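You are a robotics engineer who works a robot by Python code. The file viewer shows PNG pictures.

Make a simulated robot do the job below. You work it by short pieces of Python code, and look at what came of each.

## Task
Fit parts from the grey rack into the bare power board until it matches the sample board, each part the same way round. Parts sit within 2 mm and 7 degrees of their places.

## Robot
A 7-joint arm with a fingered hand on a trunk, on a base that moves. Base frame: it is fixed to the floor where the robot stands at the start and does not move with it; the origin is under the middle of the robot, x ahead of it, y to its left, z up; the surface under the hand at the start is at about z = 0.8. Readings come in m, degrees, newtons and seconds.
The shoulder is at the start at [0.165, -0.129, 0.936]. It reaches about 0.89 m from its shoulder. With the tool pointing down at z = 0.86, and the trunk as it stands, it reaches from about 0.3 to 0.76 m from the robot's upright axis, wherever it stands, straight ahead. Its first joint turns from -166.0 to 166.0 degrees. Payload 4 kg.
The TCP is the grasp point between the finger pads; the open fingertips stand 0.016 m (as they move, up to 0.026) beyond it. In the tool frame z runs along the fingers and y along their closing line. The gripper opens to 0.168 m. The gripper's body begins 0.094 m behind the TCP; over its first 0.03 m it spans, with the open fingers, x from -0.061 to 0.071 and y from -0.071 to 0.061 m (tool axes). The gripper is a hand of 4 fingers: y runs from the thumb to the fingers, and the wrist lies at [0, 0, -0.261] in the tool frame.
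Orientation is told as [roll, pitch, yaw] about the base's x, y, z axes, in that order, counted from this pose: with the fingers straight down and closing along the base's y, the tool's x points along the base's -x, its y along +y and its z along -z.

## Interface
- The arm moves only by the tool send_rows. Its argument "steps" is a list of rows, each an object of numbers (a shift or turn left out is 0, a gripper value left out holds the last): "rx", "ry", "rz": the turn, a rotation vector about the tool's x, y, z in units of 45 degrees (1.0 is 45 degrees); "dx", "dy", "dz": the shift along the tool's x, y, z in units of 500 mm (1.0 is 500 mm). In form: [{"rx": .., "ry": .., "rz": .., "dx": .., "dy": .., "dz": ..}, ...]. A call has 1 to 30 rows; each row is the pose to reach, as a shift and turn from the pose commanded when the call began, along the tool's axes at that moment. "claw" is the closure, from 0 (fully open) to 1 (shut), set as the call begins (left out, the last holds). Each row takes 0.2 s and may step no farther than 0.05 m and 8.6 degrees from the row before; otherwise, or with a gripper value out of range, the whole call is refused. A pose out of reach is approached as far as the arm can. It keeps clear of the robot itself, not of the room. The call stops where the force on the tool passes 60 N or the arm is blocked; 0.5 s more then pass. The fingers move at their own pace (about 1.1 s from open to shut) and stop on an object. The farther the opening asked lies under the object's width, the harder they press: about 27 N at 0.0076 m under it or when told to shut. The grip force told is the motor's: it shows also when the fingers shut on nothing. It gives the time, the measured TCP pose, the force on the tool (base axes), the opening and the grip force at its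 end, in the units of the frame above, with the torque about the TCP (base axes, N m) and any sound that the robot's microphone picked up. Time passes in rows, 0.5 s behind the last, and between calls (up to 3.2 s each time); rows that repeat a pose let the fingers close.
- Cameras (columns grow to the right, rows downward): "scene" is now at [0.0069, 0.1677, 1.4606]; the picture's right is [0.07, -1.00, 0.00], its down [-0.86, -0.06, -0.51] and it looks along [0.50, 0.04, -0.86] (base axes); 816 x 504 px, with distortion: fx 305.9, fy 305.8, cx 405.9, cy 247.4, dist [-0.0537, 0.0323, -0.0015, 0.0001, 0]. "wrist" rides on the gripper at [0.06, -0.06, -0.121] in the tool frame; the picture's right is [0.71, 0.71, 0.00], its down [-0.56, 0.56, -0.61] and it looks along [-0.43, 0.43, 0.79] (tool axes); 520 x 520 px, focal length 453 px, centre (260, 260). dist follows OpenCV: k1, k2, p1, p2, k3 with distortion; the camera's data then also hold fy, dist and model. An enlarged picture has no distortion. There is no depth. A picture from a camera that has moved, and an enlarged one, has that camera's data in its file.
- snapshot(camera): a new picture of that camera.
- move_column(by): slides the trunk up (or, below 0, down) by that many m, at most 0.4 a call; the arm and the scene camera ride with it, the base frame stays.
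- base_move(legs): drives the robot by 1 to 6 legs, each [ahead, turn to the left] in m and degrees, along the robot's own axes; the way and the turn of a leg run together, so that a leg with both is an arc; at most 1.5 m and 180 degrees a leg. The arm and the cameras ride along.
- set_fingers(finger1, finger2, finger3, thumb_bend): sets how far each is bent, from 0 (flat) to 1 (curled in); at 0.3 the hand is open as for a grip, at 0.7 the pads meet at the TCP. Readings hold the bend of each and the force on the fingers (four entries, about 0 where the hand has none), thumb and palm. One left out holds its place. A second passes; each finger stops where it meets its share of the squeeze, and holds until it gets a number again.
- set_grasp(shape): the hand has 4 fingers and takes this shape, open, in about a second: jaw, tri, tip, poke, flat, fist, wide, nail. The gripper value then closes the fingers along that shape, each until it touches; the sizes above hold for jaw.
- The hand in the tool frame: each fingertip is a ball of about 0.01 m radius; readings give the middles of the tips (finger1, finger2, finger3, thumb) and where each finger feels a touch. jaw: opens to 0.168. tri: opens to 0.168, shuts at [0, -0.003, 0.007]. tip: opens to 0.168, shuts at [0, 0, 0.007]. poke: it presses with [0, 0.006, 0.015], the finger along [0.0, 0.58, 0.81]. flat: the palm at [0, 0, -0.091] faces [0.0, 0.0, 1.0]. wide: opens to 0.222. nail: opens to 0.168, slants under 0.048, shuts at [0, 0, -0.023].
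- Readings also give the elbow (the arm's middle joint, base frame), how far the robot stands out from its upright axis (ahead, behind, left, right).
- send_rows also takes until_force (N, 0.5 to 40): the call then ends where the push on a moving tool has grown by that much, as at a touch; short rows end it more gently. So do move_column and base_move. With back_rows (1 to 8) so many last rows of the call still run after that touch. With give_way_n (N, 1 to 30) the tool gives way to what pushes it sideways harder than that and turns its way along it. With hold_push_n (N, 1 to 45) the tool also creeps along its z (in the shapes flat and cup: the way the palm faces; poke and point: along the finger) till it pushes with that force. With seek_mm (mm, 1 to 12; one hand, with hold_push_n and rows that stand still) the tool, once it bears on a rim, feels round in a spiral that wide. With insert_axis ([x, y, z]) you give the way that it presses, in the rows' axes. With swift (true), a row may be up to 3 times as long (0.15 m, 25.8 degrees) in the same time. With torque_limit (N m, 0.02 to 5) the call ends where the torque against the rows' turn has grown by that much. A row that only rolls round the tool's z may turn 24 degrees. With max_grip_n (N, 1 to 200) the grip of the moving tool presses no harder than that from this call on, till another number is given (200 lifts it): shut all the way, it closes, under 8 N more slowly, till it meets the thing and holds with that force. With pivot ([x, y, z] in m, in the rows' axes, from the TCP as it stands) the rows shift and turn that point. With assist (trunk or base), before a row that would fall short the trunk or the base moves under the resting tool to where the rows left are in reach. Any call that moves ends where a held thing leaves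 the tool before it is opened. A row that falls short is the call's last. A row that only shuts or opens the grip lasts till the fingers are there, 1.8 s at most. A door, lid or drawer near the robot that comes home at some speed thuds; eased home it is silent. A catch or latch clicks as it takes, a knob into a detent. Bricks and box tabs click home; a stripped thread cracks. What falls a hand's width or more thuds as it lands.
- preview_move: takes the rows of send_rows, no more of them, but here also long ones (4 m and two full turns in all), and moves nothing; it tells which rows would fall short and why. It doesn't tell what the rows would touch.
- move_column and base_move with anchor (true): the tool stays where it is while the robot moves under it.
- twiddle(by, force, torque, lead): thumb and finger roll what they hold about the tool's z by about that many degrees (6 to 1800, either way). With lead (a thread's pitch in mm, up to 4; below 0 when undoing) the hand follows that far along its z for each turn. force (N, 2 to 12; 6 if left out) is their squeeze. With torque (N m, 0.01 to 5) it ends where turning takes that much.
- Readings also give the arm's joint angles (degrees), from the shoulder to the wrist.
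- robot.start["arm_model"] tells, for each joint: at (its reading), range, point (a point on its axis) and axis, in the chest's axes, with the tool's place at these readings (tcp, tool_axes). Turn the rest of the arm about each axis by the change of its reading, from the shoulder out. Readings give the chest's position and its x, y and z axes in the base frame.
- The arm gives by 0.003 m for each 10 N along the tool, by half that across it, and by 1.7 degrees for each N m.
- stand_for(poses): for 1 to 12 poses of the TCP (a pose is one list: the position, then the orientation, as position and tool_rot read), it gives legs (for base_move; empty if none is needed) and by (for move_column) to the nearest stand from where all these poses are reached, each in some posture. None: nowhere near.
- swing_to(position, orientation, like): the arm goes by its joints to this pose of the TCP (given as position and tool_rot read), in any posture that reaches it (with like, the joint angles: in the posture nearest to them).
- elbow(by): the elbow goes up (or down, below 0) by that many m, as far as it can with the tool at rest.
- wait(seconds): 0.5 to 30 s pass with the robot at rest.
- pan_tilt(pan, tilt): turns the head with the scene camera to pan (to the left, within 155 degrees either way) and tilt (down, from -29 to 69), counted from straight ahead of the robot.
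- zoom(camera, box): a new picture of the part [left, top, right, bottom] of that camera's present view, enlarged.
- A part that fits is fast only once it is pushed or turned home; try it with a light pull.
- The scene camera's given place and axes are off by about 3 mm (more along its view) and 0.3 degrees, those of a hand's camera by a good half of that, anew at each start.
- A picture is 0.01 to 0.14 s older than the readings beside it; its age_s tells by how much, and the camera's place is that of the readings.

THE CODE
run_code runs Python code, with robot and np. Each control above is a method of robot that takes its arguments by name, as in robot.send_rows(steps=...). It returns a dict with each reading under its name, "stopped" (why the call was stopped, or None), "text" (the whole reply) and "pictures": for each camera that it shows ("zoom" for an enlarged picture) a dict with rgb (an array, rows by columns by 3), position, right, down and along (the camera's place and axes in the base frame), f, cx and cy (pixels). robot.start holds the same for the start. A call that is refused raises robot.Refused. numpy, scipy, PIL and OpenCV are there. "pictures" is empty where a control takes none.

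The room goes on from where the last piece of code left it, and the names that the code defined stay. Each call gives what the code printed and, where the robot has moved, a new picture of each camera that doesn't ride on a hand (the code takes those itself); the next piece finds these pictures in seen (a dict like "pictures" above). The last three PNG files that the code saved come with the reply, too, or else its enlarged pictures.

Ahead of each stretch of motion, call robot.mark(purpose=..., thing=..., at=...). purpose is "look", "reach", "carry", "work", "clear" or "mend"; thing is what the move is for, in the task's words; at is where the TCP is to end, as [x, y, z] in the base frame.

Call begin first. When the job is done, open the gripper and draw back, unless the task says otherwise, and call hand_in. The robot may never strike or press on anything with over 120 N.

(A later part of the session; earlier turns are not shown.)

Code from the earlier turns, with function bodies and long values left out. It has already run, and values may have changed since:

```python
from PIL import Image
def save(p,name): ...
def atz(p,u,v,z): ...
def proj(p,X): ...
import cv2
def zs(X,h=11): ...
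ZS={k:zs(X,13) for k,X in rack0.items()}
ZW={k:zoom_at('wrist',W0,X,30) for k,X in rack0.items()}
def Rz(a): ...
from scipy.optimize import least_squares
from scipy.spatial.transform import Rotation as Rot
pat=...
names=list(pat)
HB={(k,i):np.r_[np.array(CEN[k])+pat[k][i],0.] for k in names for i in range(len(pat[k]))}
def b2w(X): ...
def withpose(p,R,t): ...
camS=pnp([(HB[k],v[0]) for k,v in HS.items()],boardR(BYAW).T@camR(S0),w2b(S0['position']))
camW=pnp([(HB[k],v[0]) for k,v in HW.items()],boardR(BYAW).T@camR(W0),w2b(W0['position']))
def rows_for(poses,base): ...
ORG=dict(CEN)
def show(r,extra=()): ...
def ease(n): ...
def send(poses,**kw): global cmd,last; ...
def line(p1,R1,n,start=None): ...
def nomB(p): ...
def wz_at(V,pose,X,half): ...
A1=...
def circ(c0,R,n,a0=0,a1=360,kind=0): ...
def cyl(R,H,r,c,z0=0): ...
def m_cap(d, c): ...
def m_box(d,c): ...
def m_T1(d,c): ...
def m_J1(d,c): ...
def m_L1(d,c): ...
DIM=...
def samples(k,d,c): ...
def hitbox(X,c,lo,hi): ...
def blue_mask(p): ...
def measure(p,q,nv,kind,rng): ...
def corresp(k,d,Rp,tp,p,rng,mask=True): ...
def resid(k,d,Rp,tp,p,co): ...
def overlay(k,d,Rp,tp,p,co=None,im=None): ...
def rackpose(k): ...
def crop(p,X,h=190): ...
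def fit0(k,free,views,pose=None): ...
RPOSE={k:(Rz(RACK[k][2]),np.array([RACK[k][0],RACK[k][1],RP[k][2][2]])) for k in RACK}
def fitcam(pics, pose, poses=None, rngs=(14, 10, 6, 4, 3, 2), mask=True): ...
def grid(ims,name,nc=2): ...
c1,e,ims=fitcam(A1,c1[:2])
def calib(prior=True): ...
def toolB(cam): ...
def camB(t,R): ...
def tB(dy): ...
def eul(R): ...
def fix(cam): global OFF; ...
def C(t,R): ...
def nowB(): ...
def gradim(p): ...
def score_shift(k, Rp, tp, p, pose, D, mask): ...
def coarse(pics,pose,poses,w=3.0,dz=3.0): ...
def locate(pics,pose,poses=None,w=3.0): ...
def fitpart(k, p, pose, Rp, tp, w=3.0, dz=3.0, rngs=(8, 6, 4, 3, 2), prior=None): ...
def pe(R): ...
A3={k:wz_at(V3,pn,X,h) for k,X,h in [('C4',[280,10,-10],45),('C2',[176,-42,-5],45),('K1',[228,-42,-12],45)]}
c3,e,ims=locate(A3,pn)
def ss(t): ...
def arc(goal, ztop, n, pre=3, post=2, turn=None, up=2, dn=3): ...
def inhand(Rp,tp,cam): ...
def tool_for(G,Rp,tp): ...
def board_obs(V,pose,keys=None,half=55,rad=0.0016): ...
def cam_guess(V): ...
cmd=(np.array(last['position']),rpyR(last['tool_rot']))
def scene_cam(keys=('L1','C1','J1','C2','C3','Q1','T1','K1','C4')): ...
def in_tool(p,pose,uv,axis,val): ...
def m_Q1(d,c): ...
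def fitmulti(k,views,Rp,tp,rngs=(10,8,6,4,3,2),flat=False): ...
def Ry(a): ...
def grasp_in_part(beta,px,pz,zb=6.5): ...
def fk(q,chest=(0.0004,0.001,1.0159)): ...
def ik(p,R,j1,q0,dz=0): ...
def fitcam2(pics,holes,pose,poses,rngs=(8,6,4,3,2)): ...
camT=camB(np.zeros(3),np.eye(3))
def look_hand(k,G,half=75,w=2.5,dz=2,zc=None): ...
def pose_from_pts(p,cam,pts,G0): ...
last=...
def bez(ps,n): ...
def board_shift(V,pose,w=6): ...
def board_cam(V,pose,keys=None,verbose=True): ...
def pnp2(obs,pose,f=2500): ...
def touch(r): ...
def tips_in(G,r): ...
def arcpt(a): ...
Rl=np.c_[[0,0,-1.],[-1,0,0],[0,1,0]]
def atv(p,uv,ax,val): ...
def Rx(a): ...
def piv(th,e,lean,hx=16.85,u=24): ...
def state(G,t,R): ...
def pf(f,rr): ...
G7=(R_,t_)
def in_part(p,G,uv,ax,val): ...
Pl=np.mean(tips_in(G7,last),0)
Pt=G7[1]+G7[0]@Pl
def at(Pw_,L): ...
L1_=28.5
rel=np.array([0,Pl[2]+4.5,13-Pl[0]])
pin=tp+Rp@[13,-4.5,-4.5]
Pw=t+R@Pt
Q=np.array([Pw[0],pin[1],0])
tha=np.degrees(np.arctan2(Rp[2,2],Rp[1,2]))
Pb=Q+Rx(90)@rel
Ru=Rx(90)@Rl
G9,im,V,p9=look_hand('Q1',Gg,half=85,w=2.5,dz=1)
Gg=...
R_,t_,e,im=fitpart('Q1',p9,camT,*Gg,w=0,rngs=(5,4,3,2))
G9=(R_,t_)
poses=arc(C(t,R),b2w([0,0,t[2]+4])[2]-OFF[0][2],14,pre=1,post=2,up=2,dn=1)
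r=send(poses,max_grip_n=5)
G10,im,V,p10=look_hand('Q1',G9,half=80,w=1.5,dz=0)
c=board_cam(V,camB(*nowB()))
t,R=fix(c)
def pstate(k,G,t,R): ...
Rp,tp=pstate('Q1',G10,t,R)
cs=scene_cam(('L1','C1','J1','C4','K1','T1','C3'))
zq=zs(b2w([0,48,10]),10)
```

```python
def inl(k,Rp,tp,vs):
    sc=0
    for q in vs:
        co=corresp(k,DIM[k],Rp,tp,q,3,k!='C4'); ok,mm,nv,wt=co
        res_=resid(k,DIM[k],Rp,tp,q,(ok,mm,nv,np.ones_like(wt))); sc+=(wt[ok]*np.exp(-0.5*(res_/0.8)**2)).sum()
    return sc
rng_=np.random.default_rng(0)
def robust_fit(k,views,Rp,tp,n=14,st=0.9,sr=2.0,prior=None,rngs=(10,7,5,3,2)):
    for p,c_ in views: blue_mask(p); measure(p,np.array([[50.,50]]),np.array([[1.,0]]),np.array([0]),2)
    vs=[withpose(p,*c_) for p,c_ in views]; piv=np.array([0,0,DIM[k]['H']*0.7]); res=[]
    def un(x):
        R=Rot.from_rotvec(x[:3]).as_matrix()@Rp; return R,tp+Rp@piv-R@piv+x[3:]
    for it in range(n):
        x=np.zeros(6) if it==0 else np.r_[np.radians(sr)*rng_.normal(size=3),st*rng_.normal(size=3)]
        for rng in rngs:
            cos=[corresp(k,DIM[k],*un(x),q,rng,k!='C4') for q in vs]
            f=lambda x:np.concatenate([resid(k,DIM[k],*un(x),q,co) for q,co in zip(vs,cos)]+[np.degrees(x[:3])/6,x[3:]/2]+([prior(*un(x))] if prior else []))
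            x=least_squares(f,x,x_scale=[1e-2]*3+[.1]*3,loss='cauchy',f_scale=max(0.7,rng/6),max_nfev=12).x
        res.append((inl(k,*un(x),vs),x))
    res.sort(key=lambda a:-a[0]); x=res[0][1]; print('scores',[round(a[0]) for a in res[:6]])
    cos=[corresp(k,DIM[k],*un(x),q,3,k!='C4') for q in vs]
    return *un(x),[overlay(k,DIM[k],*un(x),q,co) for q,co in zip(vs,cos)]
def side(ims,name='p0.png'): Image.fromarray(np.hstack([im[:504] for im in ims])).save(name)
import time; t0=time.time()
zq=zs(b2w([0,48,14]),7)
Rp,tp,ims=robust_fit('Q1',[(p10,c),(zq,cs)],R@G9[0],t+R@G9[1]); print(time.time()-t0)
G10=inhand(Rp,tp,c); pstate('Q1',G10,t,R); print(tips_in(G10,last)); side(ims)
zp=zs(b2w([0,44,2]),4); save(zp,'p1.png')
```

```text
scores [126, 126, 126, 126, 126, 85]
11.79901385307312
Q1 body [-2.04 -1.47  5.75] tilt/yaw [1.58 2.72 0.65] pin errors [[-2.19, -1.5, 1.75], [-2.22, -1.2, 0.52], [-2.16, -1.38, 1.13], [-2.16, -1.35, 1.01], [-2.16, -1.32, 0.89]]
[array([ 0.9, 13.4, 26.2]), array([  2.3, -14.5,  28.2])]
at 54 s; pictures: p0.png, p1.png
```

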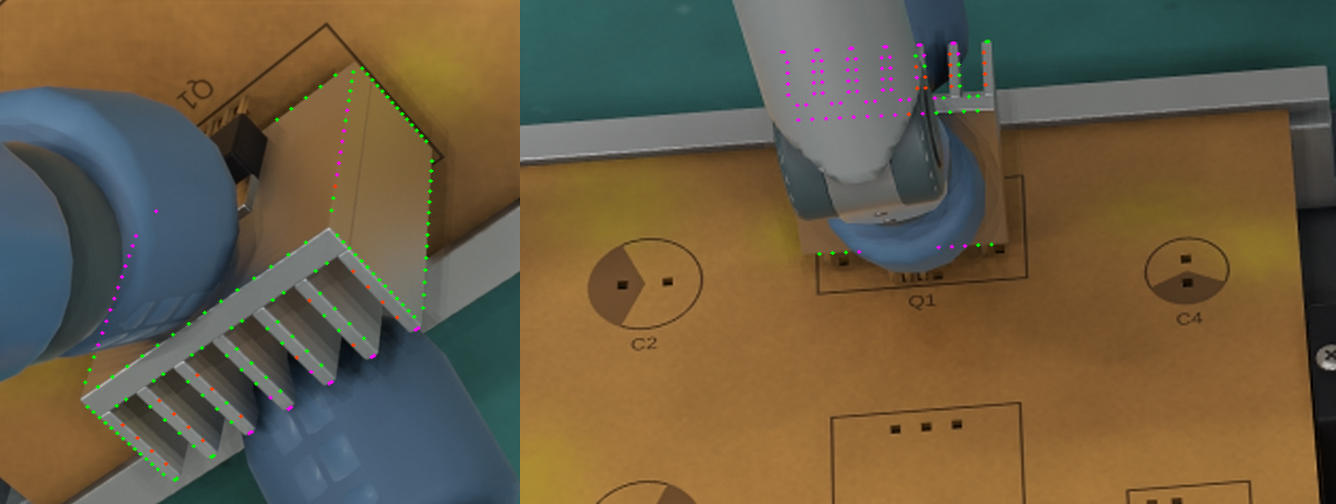

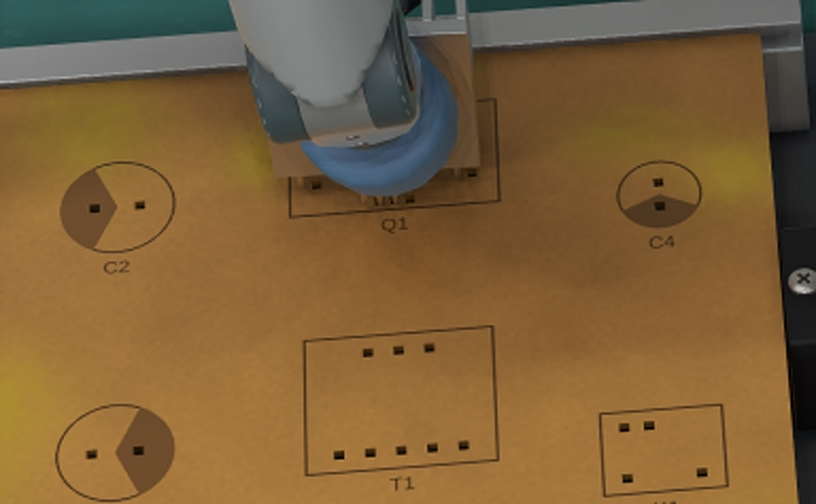

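```python
t,R=tool_for(G10,np.eye(3),np.r_[ORG['Q1'],4.5+1.5])
r=send(line(*C(t,R),3)); show(r,('bend',))
def measure_place(k,G,skeys=None,half=80,n=6,use_scene=True,prior=None,keys=None):
    global cs,cW_,pW,zq,V
    V=robot.snapshot(camera='wrist')['pictures']['wrist']
    cW_=board_cam(V,camB(*nowB()),keys); t,R=fix(cW_)
    pW=wz_at(V,camT,G[1]+G[0][:,2]*DIM[k]['H']*0.45,half); views=[(pW,cW_)]
    if use_scene:
        cs=scene_cam(skeys or tuple(names)); zq=zs(b2w(np.r_[ORG[k],10]),10); views.append((zq,cs))
    Rp,tp,ims=robust_fit(k,views,R@G[0],t+R@G[1],n=n,st=0.6,sr=1.5,prior=prior)
    G2=inhand(Rp,tp,cW_); pstate(k,G2,t,R); print('in hand',G2[1].round(2),(G2[1]-G[1]).round(2),np.degrees(Rot.from_matrix(G2[0]@G[0].T).as_rotvec()).round(2),tips_in(G2,last)); side(ims)
    return G2
G11=measure_place('Q1',G10,('L1','C1','J1','C4','K1','T1','C3','C2'))
u,v=proj(withpose(zq,*cs),[0,44,2]).astype(int); save(dict(rgb=cv2.resize(zq['rgb'][v-50:v+50,u-130:u+130],None,fx=4,fy=4,interpolation=cv2.INTER_CUBIC)),'p1.png')
```

```text
{'stopped': None, 'time': 55.5, 'position': [0.4885, 0.3075, 0.8724], 'tool_rot': [-4.5, -6.6, -78.0], 'ft_force': [0.9, 0.8, -0.6], 'ft_torque': [0.01, 0.01, -0.03], 'finger_gap': 0.0082, 'gripper_force': 2.9, 'fingertips': [[0.1125, 0.0, -0.0027], [0.0004, 0.0143, 0.0071], [-0.1145, 0.0, -0.0046], [0.0004, -0.0133, 0.0074]], 'finger forces': [0.1, 3.5, 0.0, 0.1, 3.6, 0.0], 'joint angles': [19.9, -76.2, 43.0, 61.6, 13.2, 83.0, 31.6], 'chest position': [0.0003, 0.0011, 0.9991], 'bend': [0.16, 0.67, 0.13, 0.68]}
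shift [-0.4  0.6  0. ] holes 16 ['C2', 'K1', 'L1', 'T1'] rms 0.31
tool [ 1.13 49.24 40.41] [ -4.29  -6.59 -87.14] off [-2.7  -2.55  3.61] [-0.13 -0.18 -0.02]
scene holes 27 [  65.6259 -450.1377  614.9971] 0.08140400093480826
scores [134, 133, 133, 133, 133, 83]
Q1 body [ 0.29 -0.55  6.21] tilt/yaw [-0.92 -0.35  0.02] pin errors [[0.32, -0.63, 1.7], [0.32, -0.62, 1.86], [0.32, -0.62, 1.83], [0.32, -0.62, 1.85], [0.32, -0.62, 1.87]]
in hand [ 4.75  2.78 33.77] [-0.08 -0.17 -0.11] [ 0.89 -0.15  0.  ] [array([ 0.9, 13.1, 26.3]), array([  2. , -14.4,  27.6])]
at 56 s; pictures: scene, p0.png, p1.png
```

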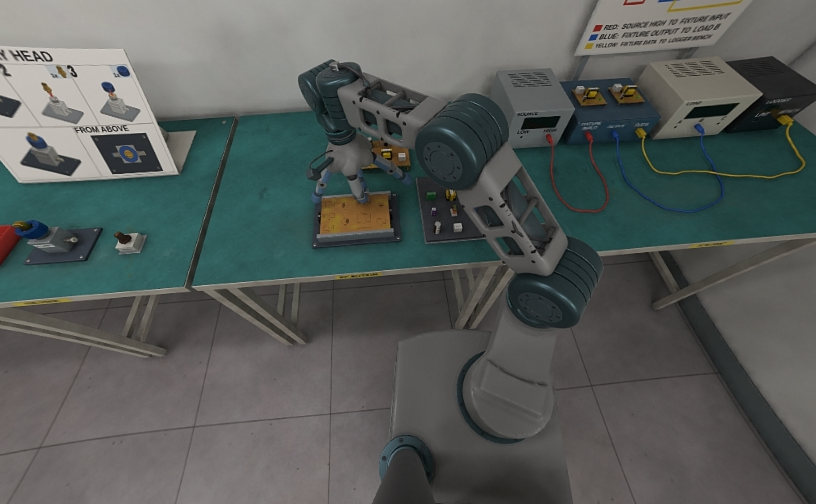

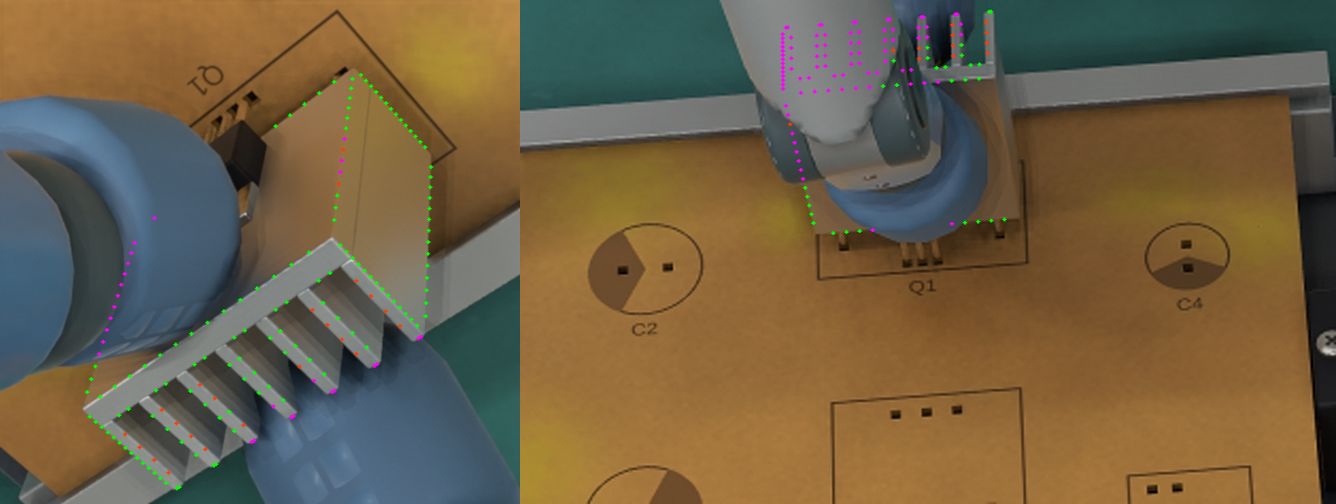

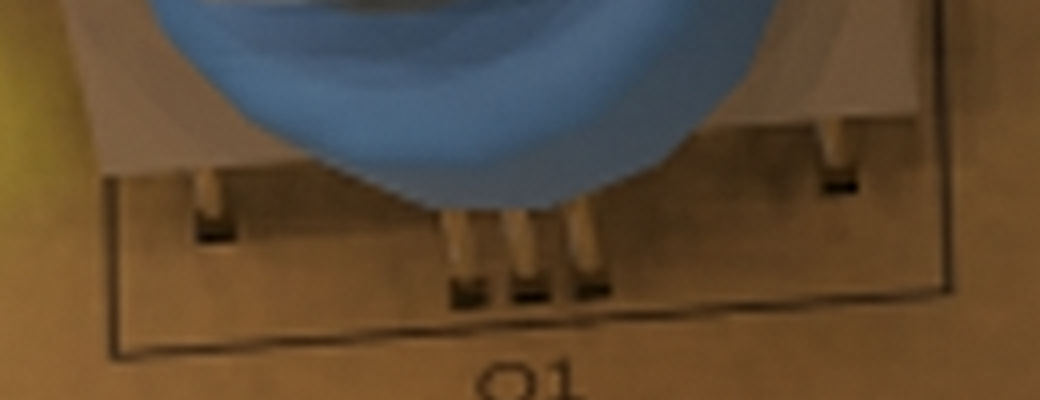

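```python
pp=wz_at(V,cW_,[-3,42,3],28); im=pp['rgb'].copy(); q=withpose(pp,*cW_)
t,R=toolB(cW_); Rp=R@G11[0];tp=t+R@G11[1]
for i in range(5):
    x,y=proj(q,tp+Rp@(HB['Q1',i]-np.r_[ORG['Q1'],4.5])); cv2.circle(im,(int(x),int(y)),3,(0,255,0),-1)
    x,y=proj(q,HB['Q1',i]); cv2.circle(im,(int(x),int(y)),2,(255,0,255),-1)
    print((proj(withpose(zq,*cs),tp+Rp@(HB['Q1',i]-np.r_[ORG['Q1'],4.5]))-[u-130,v-50])*4)
grid([pp['rgb'],im],'p0.png')
```

```text
[217.3667 213.3102]
[841.5303 163.4338]
[470.7167 277.4733]
[531.8823 272.5754]
[593.0333 267.6788]
at 56 s; pictures: p0.png
```

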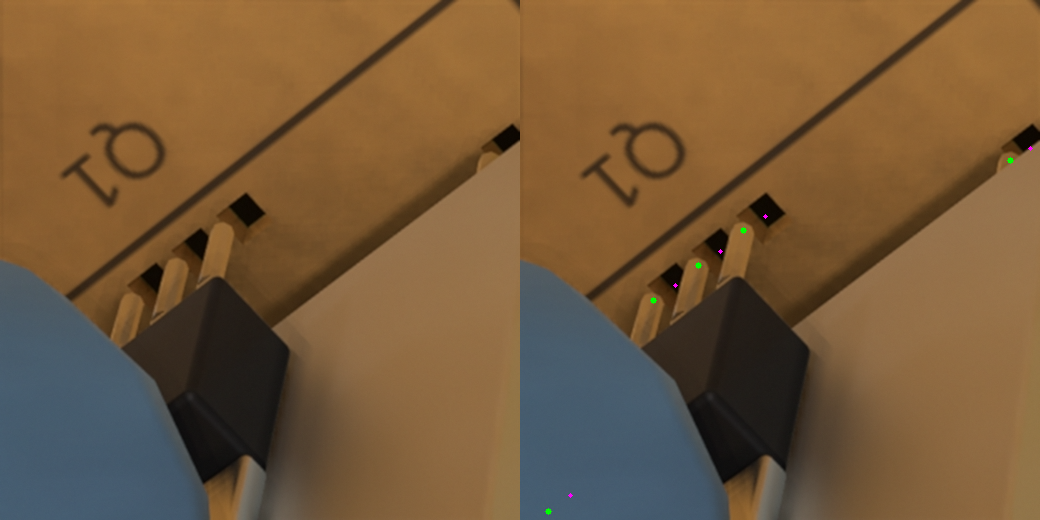

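```python
def insert_rows(k,G,h0,depth=0.8,corr=(0,0),L=4.5,n=6,keepR=False):
    t,R=nowB(); Rp=R@G[0]
    if keepR: Rw=Rz(-pe(Rp)[2])@Rp
    else: Rw=np.eye(3)
    out=[]
    for z in [h0-0.3,h0-0.7]+list(np.linspace(h0-0.7,-L-depth,n+1)[1:]):
        tip=np.array([ORG[k][0]+corr[0],ORG[k][1]+corr[1],z]); out.append(C(*tool_for(G,Rw,tip+Rw@[0,0,L])))
    return out
r=send(insert_rows('Q1',G11,1.8),until_force=3); show(r,('bend',)); touch(r)
G12=measure_place('Q1',G11,('L1','C1','J1','C4','K1','T1','C3','C2'))
```

```text
{'stopped': None, 'time': 57.4, 'position': [0.4898, 0.308, 0.8656], 'tool_rot': [-3.3, -6.2, -78.2], 'ft_force': [-0.8, -1.2, 0.6], 'ft_torque': [-0.02, 0.01, 0.0], 'finger_gap': 0.0082, 'gripper_force': 2.8, 'fingertips': [[0.1125, 0.0, -0.0027], [0.0004, 0.0143, 0.0071], [-0.1109, 0.0, -0.0024], [0.0004, -0.0133, 0.0074]], 'finger forces': [0.0, 3.4, 0.0, 0.0, 4.3, 0.1], 'joint angles': [21.1, -77.7, 43.0, 62.8, 13.1, 80.7, 32.2], 'chest position': [0.0002, 0.0009, 0.9991], 'bend': [0.16, 0.68, 0.16, 0.68]}
['touch: [-, [0.0001, 0.009, 0.0066], -, [0.0006, -0.0062, 0.0077]]']
shift [-0.2 -0.6  0. ] holes 16 ['C2', 'K1', 'L1', 'T1'] rms 0.36
tool [ 1.16 49.64 34.04] [ -3.22  -6.29 -87.35] off [-2.29 -2.59  4.25] [-0.11 -0.31 -0.1 ]
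scene holes 27 [  65.4931 -450.5221  615.006 ] 0.09241260651538905
scores [115, 115, 115, 115, 114, 80]
Q1 body [-0.69  0.3   0.46] tilt/yaw [0.19 0.95 0.33] pin errors [[-0.74, 0.24, -3.84], [-0.74, 0.39, -4.27], [-0.71, 0.3, -4.03], [-0.71, 0.31, -4.07], [-0.71, 0.33, -4.12]]
in hand [ 5.49  2.6  33.09] [ 0.73 -0.18 -0.68] [-0.15  0.92 -0.44] [array([ 1.3, 13.3, 25.7]), array([  2.3, -14.2,  27. ])]
at 57 s; pictures: scene, p0.png
```

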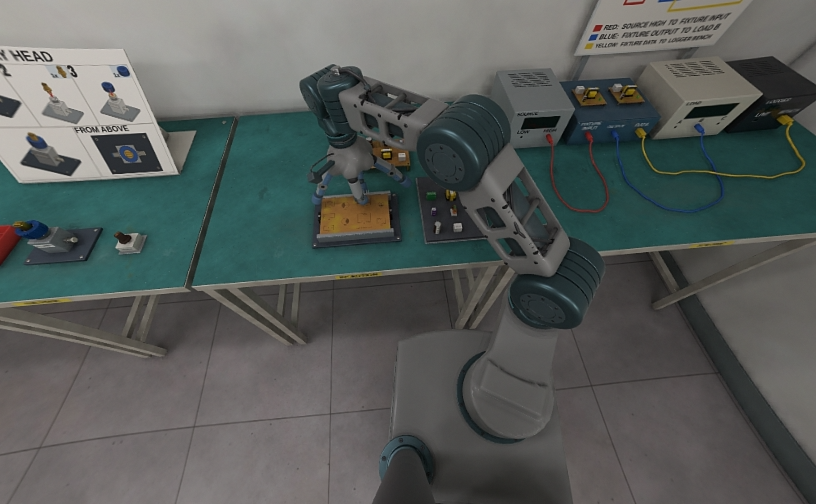

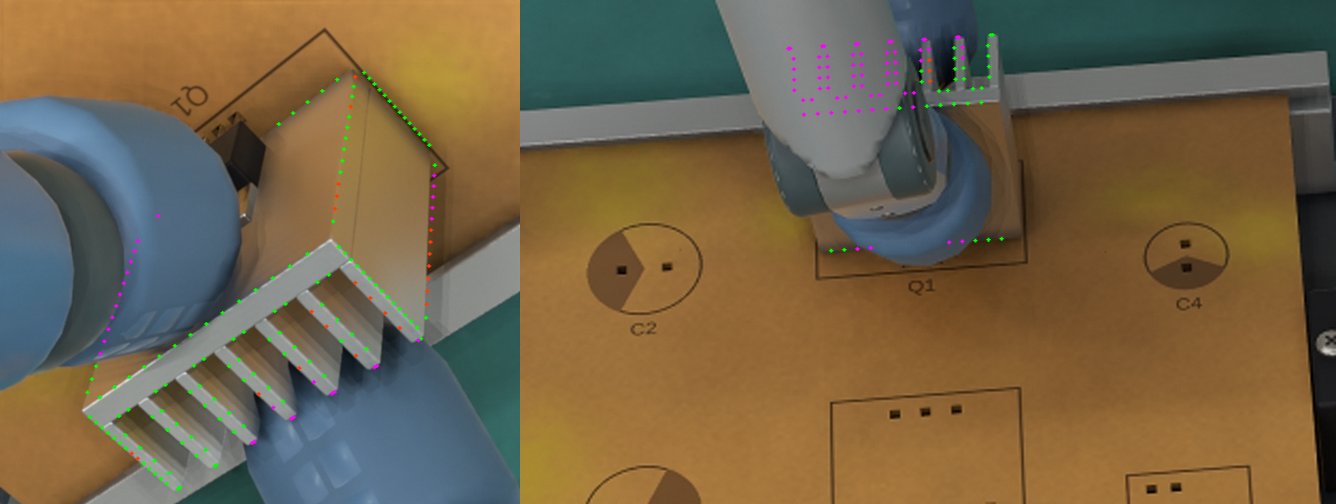

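```python
t,R=nowB()
r=send([C(t-[0,0,d],R) for d in (0.6,1.2,1.8,2.2,2.2,2.2)],until_force=4); show(r,('bend',)); touch(r); print(r['text'])
G13=measure_place('Q1',G12,('L1','C1','J1','C4','K1','T1','C3','C2'))
```

```text
{'stopped': None, 'time': 59.1, 'position': [0.4884, 0.3076, 0.8648], 'tool_rot': [-3.5, -6.3, -78.1], 'ft_force': [-0.3, -0.6, 3.2], 'ft_torque': [-0.01, 0.02, 0.01], 'finger_gap': 0.0092, 'gripper_force': 5.3, 'fingertips': [[0.1041, -0.0002, 0.0017], [-0.0003, 0.0148, 0.0061], [-0.1024, -0.0007, 0.0024], [0.0004, -0.0133, 0.0074]], 'finger forces': [0.0, 5.5, 0.0, 0.1, 6.9, 0.1], 'joint angles': [21.2, -77.8, 43.1, 62.8, 12.8, 80.7, 32.5], 'chest position': [0.0, 0.0008, 0.9991], 'bend': [0.22, 0.68, 0.23, 0.68]}
['touch: [-, [0.0, 0.0079, 0.0071], -, [-0.0005, -0.0071, 0.0093]]']
time: 59.1
position: [0.4884, 0.3076, 0.8648]
tool_rot: [-3.5, -6.3, -78.1]
ft_force: [-0.3, -0.6, 3.2]
mean force: [0.1, -0.49, 3.76]
ft_torque: [-0.01, 0.02, 0.01]
finger_gap: 0.0092
gripper_force: 5.3
shape: tip
bend: [0.22, 0.68, 0.23, 0.68]
finger forces: [0.0, 5.5, 0.0, 0.1, 6.9, 0.1]
fingertips: [[0.1041, -0.0002, 0.0017], [-0.0003, 0.0148, 0.0061], [-0.1024, -0.0007, 0.0024], [0.0004, -0.0133, 0.0074]]
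touch: [-, [0.0, 0.0079, 0.0071], -, [-0.0005, -0.0071, 0.0093]]
joint angles: [21.2, -77.8, 43.1, 62.8, 12.8, 80.7, 32.5]
elbow: [0.3291, 0.1144, 1.1677]
joints allow a turn about the tool's z of: [200.0, -200.0]
trunk travel left (down, up): [-0.484, 0.106]
robot x, y, heading: [-0.0022, 0.004, 0.1]
stands out: [0.557, 0.255, 0.423, 0.267]
chest position: [0.0, 0.0008, 0.9991]
chest axes: [[1.0, 0.0, 0.0002], [0.0, 1.0, 0.0001], [-0.0002, -0.0001, 1.0]]
head pan, tilt: [4.0, 59.6]
shift [-0.6  0.2  0. ] holes 16 ['C2', 'K1', 'L1', 'T1'] rms 0.34
tool [ 1.23 49.36 33.25] [ -3.22  -6.25 -87.38] off [-2.56 -2.71  5.66] [-0.08 -0.3  -0.12]
scene holes 27 [  66.0665 -450.7819  614.8229] 0.08383955367000193
scores [112, 111, 108, 95, 95, 83]
Q1 body [-0.69  0.29  0.43] tilt/yaw [0.3  0.98 0.3 ] pin errors [[-0.74, 0.25, -3.87], [-0.74, 0.39, -4.32], [-0.72, 0.3, -4.07], [-0.72, 0.32, -4.12], [-0.72, 0.33, -4.16]]
in hand [ 5.44  2.84 32.31] [-0.05  0.24 -0.78] [-0.12 -0.01  0.01] [array([ 1.9, 13.7, 25.9]), array([  2.3, -14.5,  26.3])]
at 59 s; pictures: scene, p0.png
```

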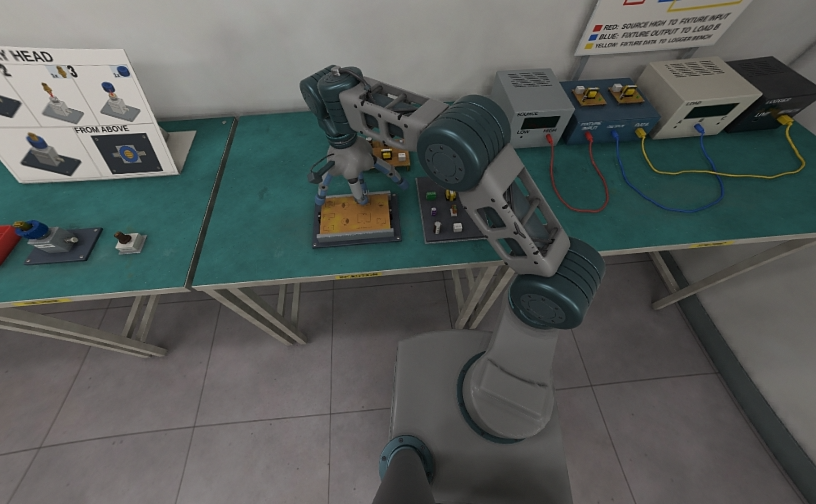

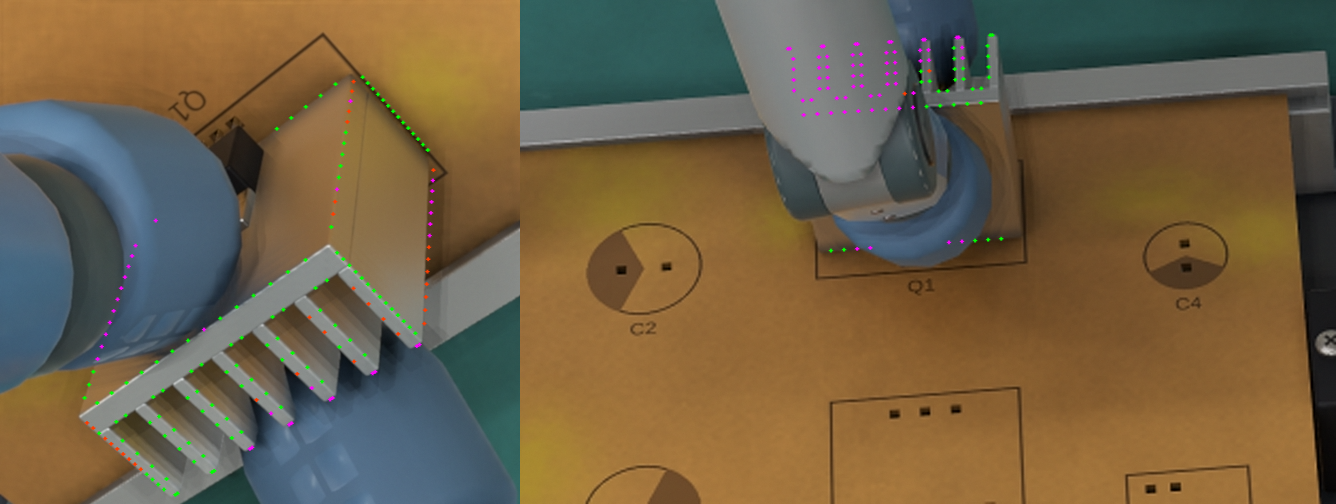

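```python
PLACED={}
def leave_and_reach(thing,goal,ztop,claw,n=13,turn=None,pre=3,hold=1,post=1):
    global cmd
    t,R=nowB()
    robot.mark(purpose='clear',thing=leave_and_reach.prev,at=list(map(float,b2w([t[0],t[1],ztop]))))
    g=C(*goal); poses=[cmd]*hold+arc(g,b2w([0,0,ztop])[2]-OFF[0][2],n,pre=pre,post=post,turn=turn,up=1,dn=4)
    pv=robot.preview_move(steps=rows_for(poses,cmd))
    if 'every row' not in pv['text']: print(pv['text']); return None
    return poses
OFF=(np.array([-2.3,-2.6,4.1])/1000,OFF[1])
t,R=nowB()
robot.mark(purpose='clear',thing='heat sink Q1',at=list(map(float,b2w(t+[0,0,26]))))
r=send([C(t+[0,0,d],R) for d in (1,1.5,8,19,27)],claw=0.865); show(r)
hov=(np.array([280,10,24.]),tB(0))
robot.mark(purpose='reach',thing='blue capacitor C4',at=list(map(float,b2w([280,10,-1]))))
r=send(arc(C(*hov),cmd[0][2]+0.002,13,pre=0,post=1,up=1,dn=6)); show(r)
def rack_fix(k,others,half=60,w=3.5):
    global V,cR,pk
    V=robot.snapshot(camera='wrist')['pictures']['wrist']; pn=camB(*nowB()); q0=withpose(V,*pn); pics={}
    for o in [k]+list(others):
        X=RPOSE[o][1]+[0,0,DIM[o]['H']/2]; u,v=proj(q0,X)
        if 5<u<515 and 5<v<420: pics[o]=wz_at(V,pn,X,half if o==k else 50)
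    pk=pics[k]
    d=coarse(pics,pn,RPOSE,w); cR,e,ims=fitcam3(pics,(pn[0],pn[1]-d)); print('shift',d.round(2),'e',round(e,2),list(pics))
    grid(ims+[V['rgb']],'p0.png',2 if len(ims)<4 else 3); return fix(cR)
def fitcam3(pics,pose,rngs=(9,6,4,3,2)):
    R0_,t0=pose; piv=t0+R0_[:,2]*160
    for p in pics.values(): blue_mask(p); measure(p,np.array([[50.,50]]),np.array([[1.,0]]),np.array([0]),2)
    def un(x):
        dR=Rot.from_rotvec(x[:3]).as_matrix(); return dR@R0_,piv+dR@(t0-piv)+x[3:]
    x=np.zeros(6)
    for rng in rngs:
        cs_={k:corresp(k,DIM[k],*RPOSE[k],withpose(p,*un(x)),rng,k!='C4') for k,p in pics.items()}
        s=least_squares(lambda x:np.concatenate([resid(k,DIM[k],*RPOSE[k],withpose(p,*un(x)),cs_[k]) for k,p in pics.items()]+[np.degrees(x[:3])/0.4,x[3:]/2]),x,x_scale=[1e-3]*3+[.1]*3,loss='cauchy',f_scale=max(0.7,rng/6)); x=s.x
    return un(x),np.median(abs(s.fun)),[overlay(k,DIM[k],*RPOSE[k],withpose(p,*un(x)),cs_[k]) for k,p in pics.items()]
DIM['C4']['sa']=27
rack_fix('C4',['L1','T1','K1','C1','C2'])
```

```text
{'stopped': None, 'time': 60.5, 'position': [0.4886, 0.3077, 0.8908], 'tool_rot': [-3.5, -6.2, -78.1], 'ft_force': [0.0, -0.1, -0.1], 'ft_torque': [-0.03, 0.01, 0.01], 'finger_gap': 0.0229, 'gripper_force': 0.0, 'fingertips': [[0.1232, -0.0004, -0.0122], [-0.0004, 0.021, 0.0056], [-0.123, 0.0001, -0.0117], [0.0007, -0.0213, 0.0072]], 'finger forces': [0.0, 0.0, 0.1, 0.0, 0.0, 0.0], 'joint angles': [17.8, -74.8, 39.8, 63.3, 17.5, 83.4, 28.1], 'chest position': [0.0003, 0.001, 0.9991]}
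{'stopped': None, 'time': 63.6, 'position': [0.4934, 0.0267, 0.8557], 'tool_rot': [0.2, 0.2, 9.1], 'ft_force': [0.2, -0.1, 0.2], 'ft_torque': [0.0, 0.01, -0.02], 'finger_gap': 0.0229, 'gripper_force': 0.1, 'fingertips': [[0.1239, -0.0001, -0.0122], [-0.0004, 0.021, 0.0056], [-0.1243, -0.0003, -0.0129], [0.0007, -0.0213, 0.0072]], 'finger forces': [0.0, 0.1, 0.2, 0.0, 0.0, 0.0], 'joint angles': [60.9, -86.5, 21.5, 99.9, -0.4, 58.7, -73.1], 'chest position': [0.0002, -0.0005, 1.0045]}
shift [-0.89 -0.95 -0.03] e 0.34 ['C4', 'L1', 'T1', 'K1', 'C1']
tool [280.85  11.01  23.61] [ 0.21 -0.06 -0.19] off [-1.17 -3.28  3.71] [ 0.14 -0.33 -0.31]
at 64 s; pictures: scene, p0.png
```

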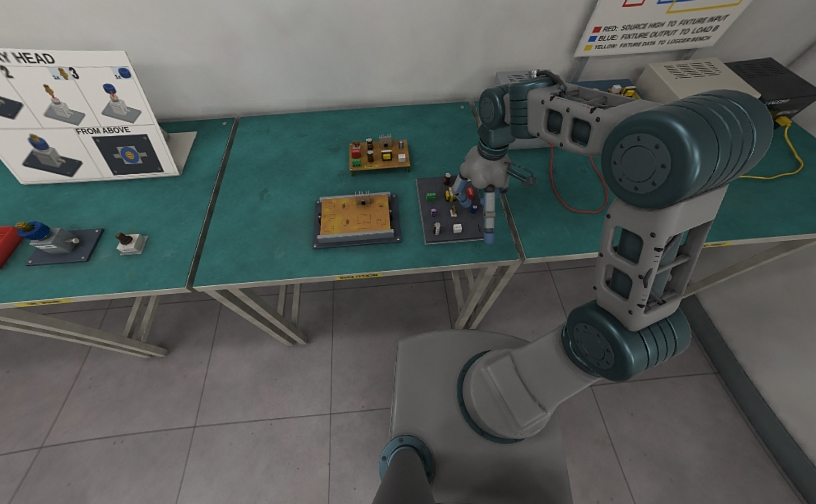

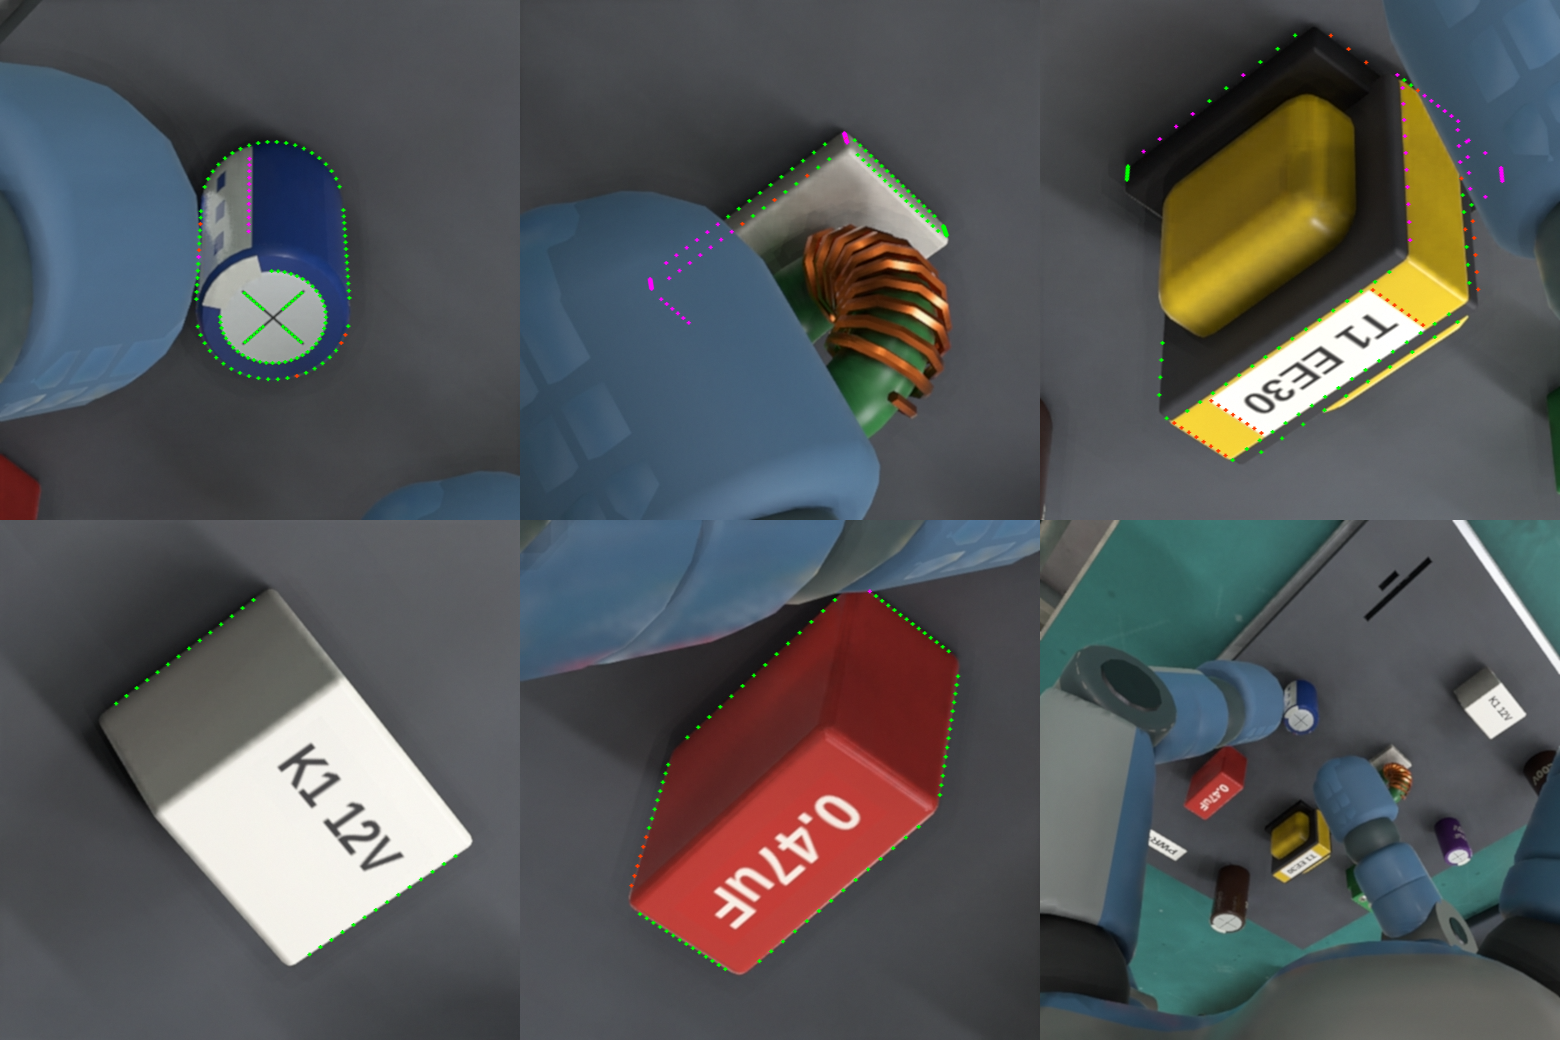

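```python
cs=scene_cam(); zq=zs(b2w([0,50,14]),12); save(zq,'p1.png')
def refine(k,free,views):
    d=dict(DIM[k]);Rp,tp=RPOSE[k];vs=[withpose(p,*c_) for p,c_ in views]
    def un(x):
        dd=dict(d);dd.update({f:d[f]+x[3+i] for i,f in enumerate(free)});return dd,Rp,tp+x[:3]
    x=np.zeros(3+len(free))
    for rng in (7,5,3,2):
        cos=[corresp(k,*un(x),p,rng,k!='C4') for p in vs]
        x=least_squares(lambda x:np.r_[np.concatenate([resid(k,*un(x),p,co) for p,co in zip(vs,cos)]),x[3:]*0.5],x,loss='cauchy',f_scale=0.7).x
    dd,R_,t_=un(x);print(k,t_.round(2),{f:round(float(dd[f]),2) for f in free}); DIM[k]=dd; RPOSE[k]=(R_,t_)
DIM['C4']['sa']=25
refine('C4',['R','H','rd','sa','dz','r'],[(A1['C4'],c1),(A3['C4'],c3),(pk,cR),(ZS['C4'],camS[:2]),(ZW['C4'],camW[:2])])
g=np.array([280,10,-21.7+13+7.])
r=send(line(*C(g,tB(0)),5)); show(r)
t,R=rack_fix('C4',['L1','T1','K1','C1'],half=50,w=2)
```

```text
scene holes 27 [  66.1536 -450.4455  618.7288] 0.08367979711630638
C4 [279.99   9.99 -21.16] {'R': 6.5, 'H': 20.16, 'rd': 4.48, 'sa': 29.07, 'dz': 0.47, 'r': 0.47}
{'stopped': None, 'time': 64.9, 'position': [0.492, 0.0268, 0.8311], 'tool_rot': [0.2, 0.2, 9.5], 'ft_force': [0.9, -0.5, -0.5], 'ft_torque': [0.0, -0.03, 0.0], 'finger_gap': 0.0229, 'gripper_force': 0.1, 'fingertips': [[0.1239, -0.0001, -0.0122], [-0.0004, 0.021, 0.0056], [-0.1243, -0.0003, -0.0129], [0.0007, -0.0213, 0.0072]], 'finger forces': [0.0, 0.1, 0.0, 0.1, 0.1, 0.1], 'joint angles': [61.0, -87.0, 23.8, 101.9, -0.3, 54.5, -73.3], 'chest position': [0.0001, -0.0004, 1.0045]}
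shift [ 0.43  0.91 -1.01] e 0.25 ['C4', 'L1', 'T1', 'K1', 'C1']
tool [279.38   9.55  -1.07] [ 0.18 -0.    0.24] off [-1.72 -2.74  4.34] [ 0.32 -0.3  -0.08]
at 65 s; pictures: scene, p1.png, p0.png
```

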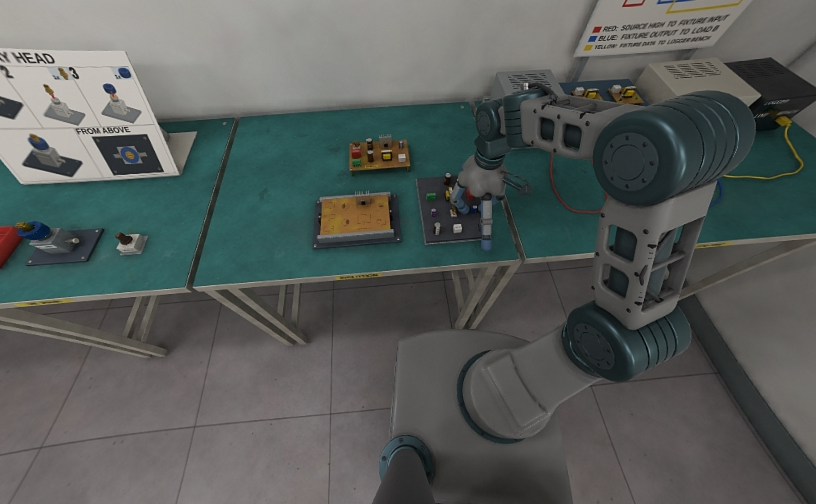

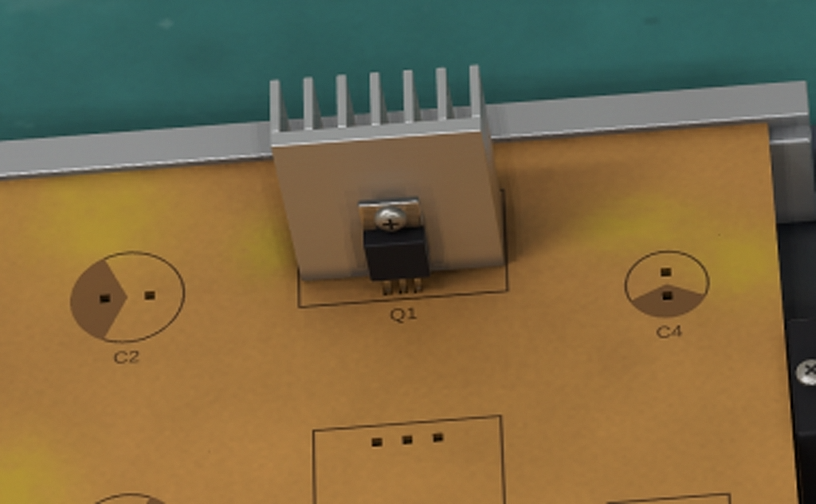

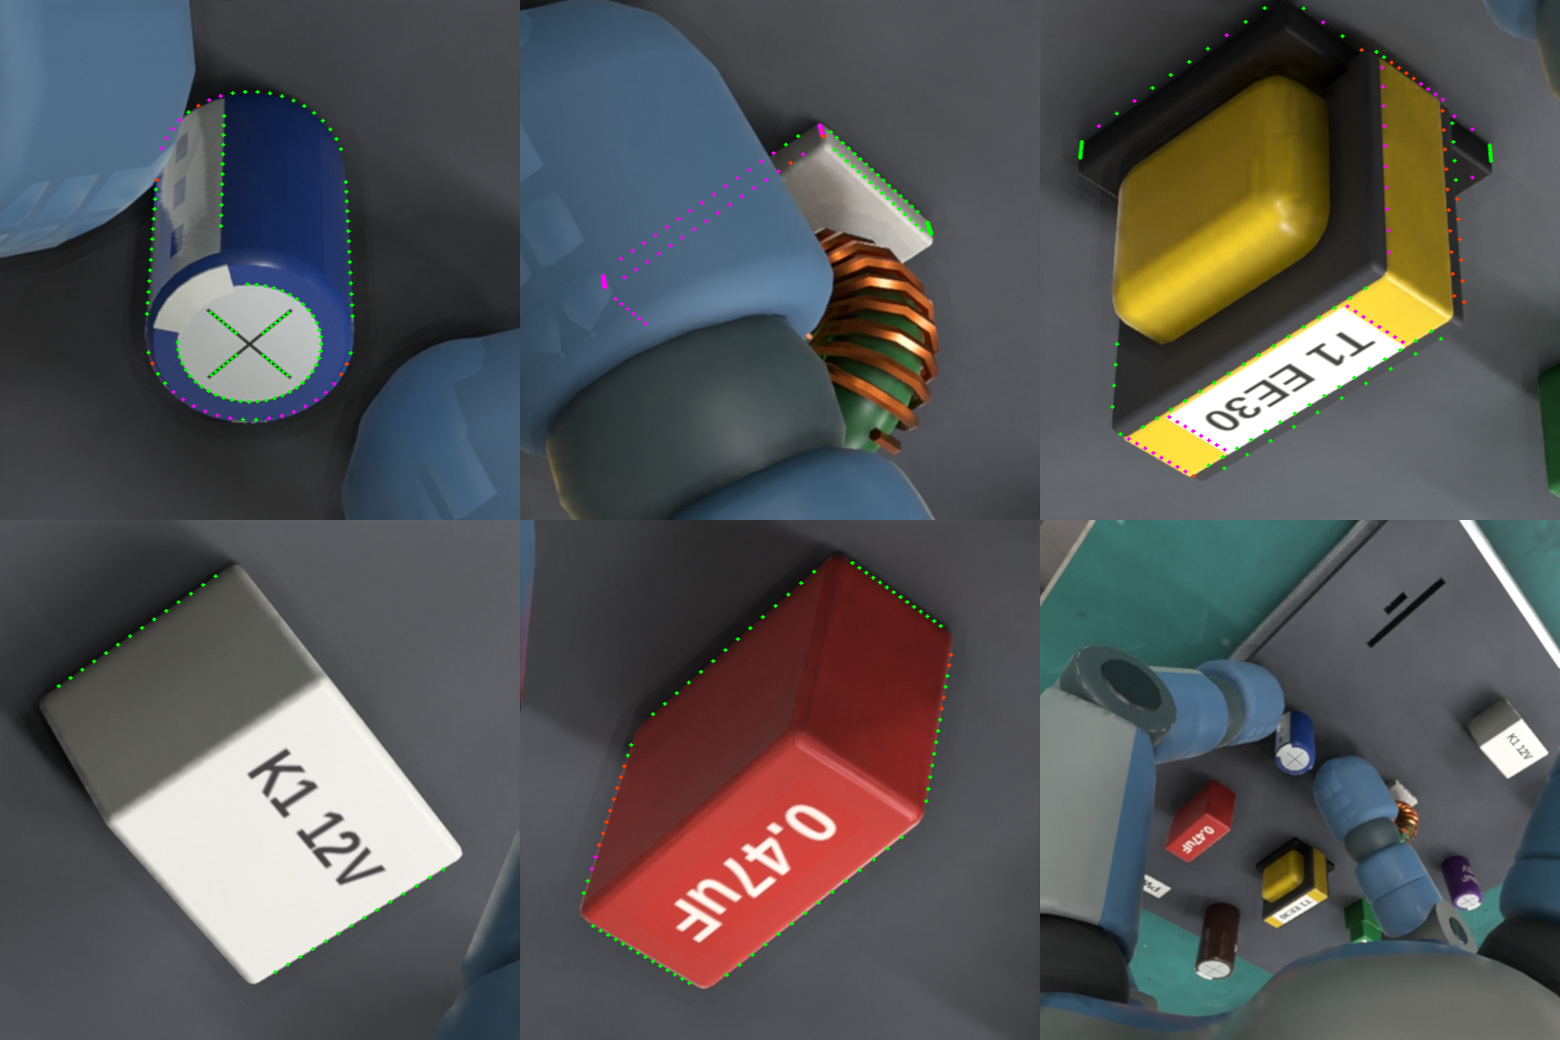

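```python
k='C4'
G=inhand(*RPOSE[k],cR)
t0_,R0_=nowB(); g=np.array([280,10,t0_[2]])
r=send([C(g,R0_)]*4+[C(g+[0,0,d],R0_) for d in (1,3)],claw=1.0,max_grip_n=4); show(r,('bend',)); touch(r)
G=(R0_.T@RPOSE[k][0],R0_.T@(RPOSE[k][1]-g))
def hand_fit(k,G,half=55,n=6,prior=None):
    global V,pH
    V=robot.snapshot(camera='wrist')['pictures']['wrist']
    pH=wz_at(V,camT,G[1]+G[0][:,2]*DIM[k]['H']*0.5,half)
    R_,t_,ims=robust_fit(k,[(pH,camT)],*G,n=n,st=0.7,sr=2,prior=prior); G2=(R_,t_)
    print('in hand',t_.round(2),(t_-G[1]).round(2),np.degrees(Rot.from_matrix(R_@G[0].T).as_rotvec()).round(2),tips_in(G2,last)); grid(ims+[V['rgb']],'p0.png')
    return G2
G1=hand_fit(k,G,50)
```

```text
{'stopped': None, 'time': 67.2, 'position': [0.4922, 0.0272, 0.8324], 'tool_rot': [0.2, 0.2, 9.5], 'ft_force': [-1.2, 0.3, 0.3], 'ft_torque': [0.02, -0.01, 0.03], 'finger_gap': 0.0122, 'gripper_force': 4.1, 'fingertips': [[0.1081, -0.0002, -0.0005], [0.0, 0.0147, 0.006], [-0.1086, 0.0005, -0.001], [0.0004, -0.0129, 0.0059]], 'finger forces': [0.1, 3.1, 0.0, 0.1, 3.1, 0.0], 'joint angles': [60.9, -86.9, 23.5, 101.8, -0.3, 54.8, -73.3], 'chest position': [0.0001, -0.0004, 1.0045], 'bend': [0.18, 0.67, 0.19, 0.67]}
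['touch: [-, [-0.0009, 0.0085, 0.0053], -, [-0.0004, -0.006, 0.0069]]']
scores [27, 26, 25, 24, 20, 17]
in hand [ 1.83 -4.38 15.22] [ 1.81 -4.33 -4.88] [ 3.31 -1.7  27.91] [array([-7. , 17.2, 10.4]), array([ 5.7, -7.3,  8.7])]
at 67 s; pictures: scene, p0.png
```

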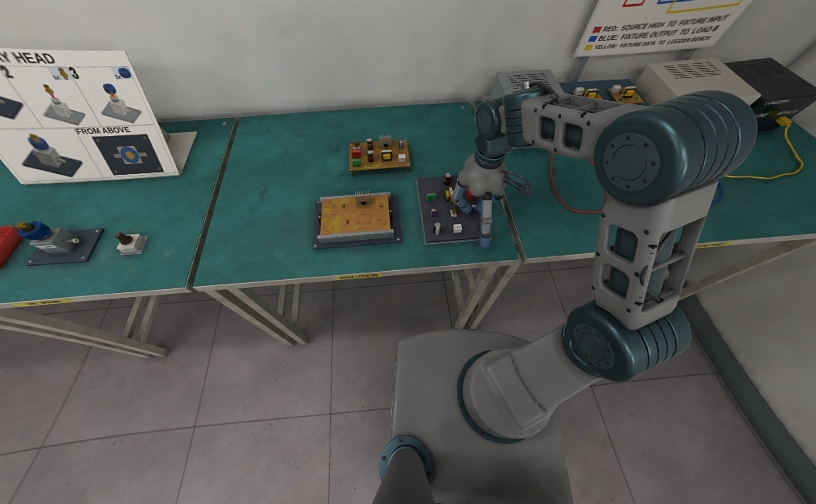

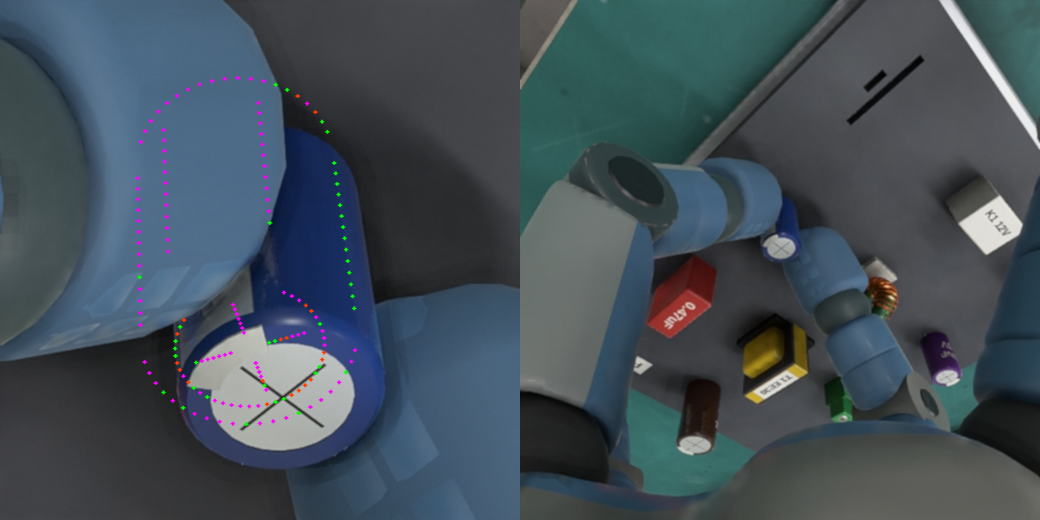

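```python
_corresp=corresp
def corresp(k,d,Rp,tp,p,rng,mask=True): return _corresp(k,d,Rp,tp,p,rng,True)
_score=score_shift
def score_shift(k,Rp,tp,p,pose,D,mask): return _score(k,Rp,tp,p,pose,D,True)
q=withpose(pH,*camT); Ht=DIM[k]['H']+DIM[k]['dz']; top=G[1]+G[0]@[0,0,Ht]; print(top,atz(q,283,397,top[2]))
best=[]
for ax in (-15,-8,0,8,15):
    for ay in (-10,0,10):
        R_=Rot.from_rotvec(np.radians([ax,ay,0])).as_matrix()@G[0]; t_=atz(q,283,397,top[2])-R_@[0,0,Ht]
        R2,t2,e,im=fitpart(k,pH,camT,R_,t_,w=0,rngs=(14,9,6,4,2))
        best.append((inl(k,R2,t2,[q]),R2,t2,im))
best.sort(key=lambda a:-a[0])
for b in best[:5]: print(round(b[0]),b[2].round(2),np.degrees(Rot.from_matrix(b[1]@G[0].T).as_rotvec()).round(1),tips_in(b[1:3],last))
G1=best[0][1:3]
zq=zs(b2w([280,10,-10]),10); side([best[0][3],zq['rgb']])
```

```text
[ 0.0128  0.014  -0.5363] [-1.5557  3.4833 -0.5363]
82 [-0.43  0.55 18.4 ] [5.7 1.  0. ] [array([-0.7, 12.8, 13.8]), array([ -1. , -14.7,  11. ])]
82 [-0.43  0.55 18.4 ] [5.7 1.  0. ] [array([-0.7, 12.8, 13.8]), array([ -1. , -14.7,  11. ])]
82 [-0.43  0.55 18.4 ] [5.7 1.  0. ] [array([-0.7, 12.8, 13.8]), array([ -1. , -14.7,  11. ])]
82 [-0.43  0.55 18.4 ] [5.7 1.  0. ] [array([-0.7, 12.8, 13.8]), array([ -1. , -14.7,  11. ])]
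82 [-0.43  0.55 18.4 ] [5.7 1.  0. ] [array([-0.7, 12.8, 13.8]), array([ -1. , -14.7,  11. ])]
at 67 s; pictures: p0.png
```

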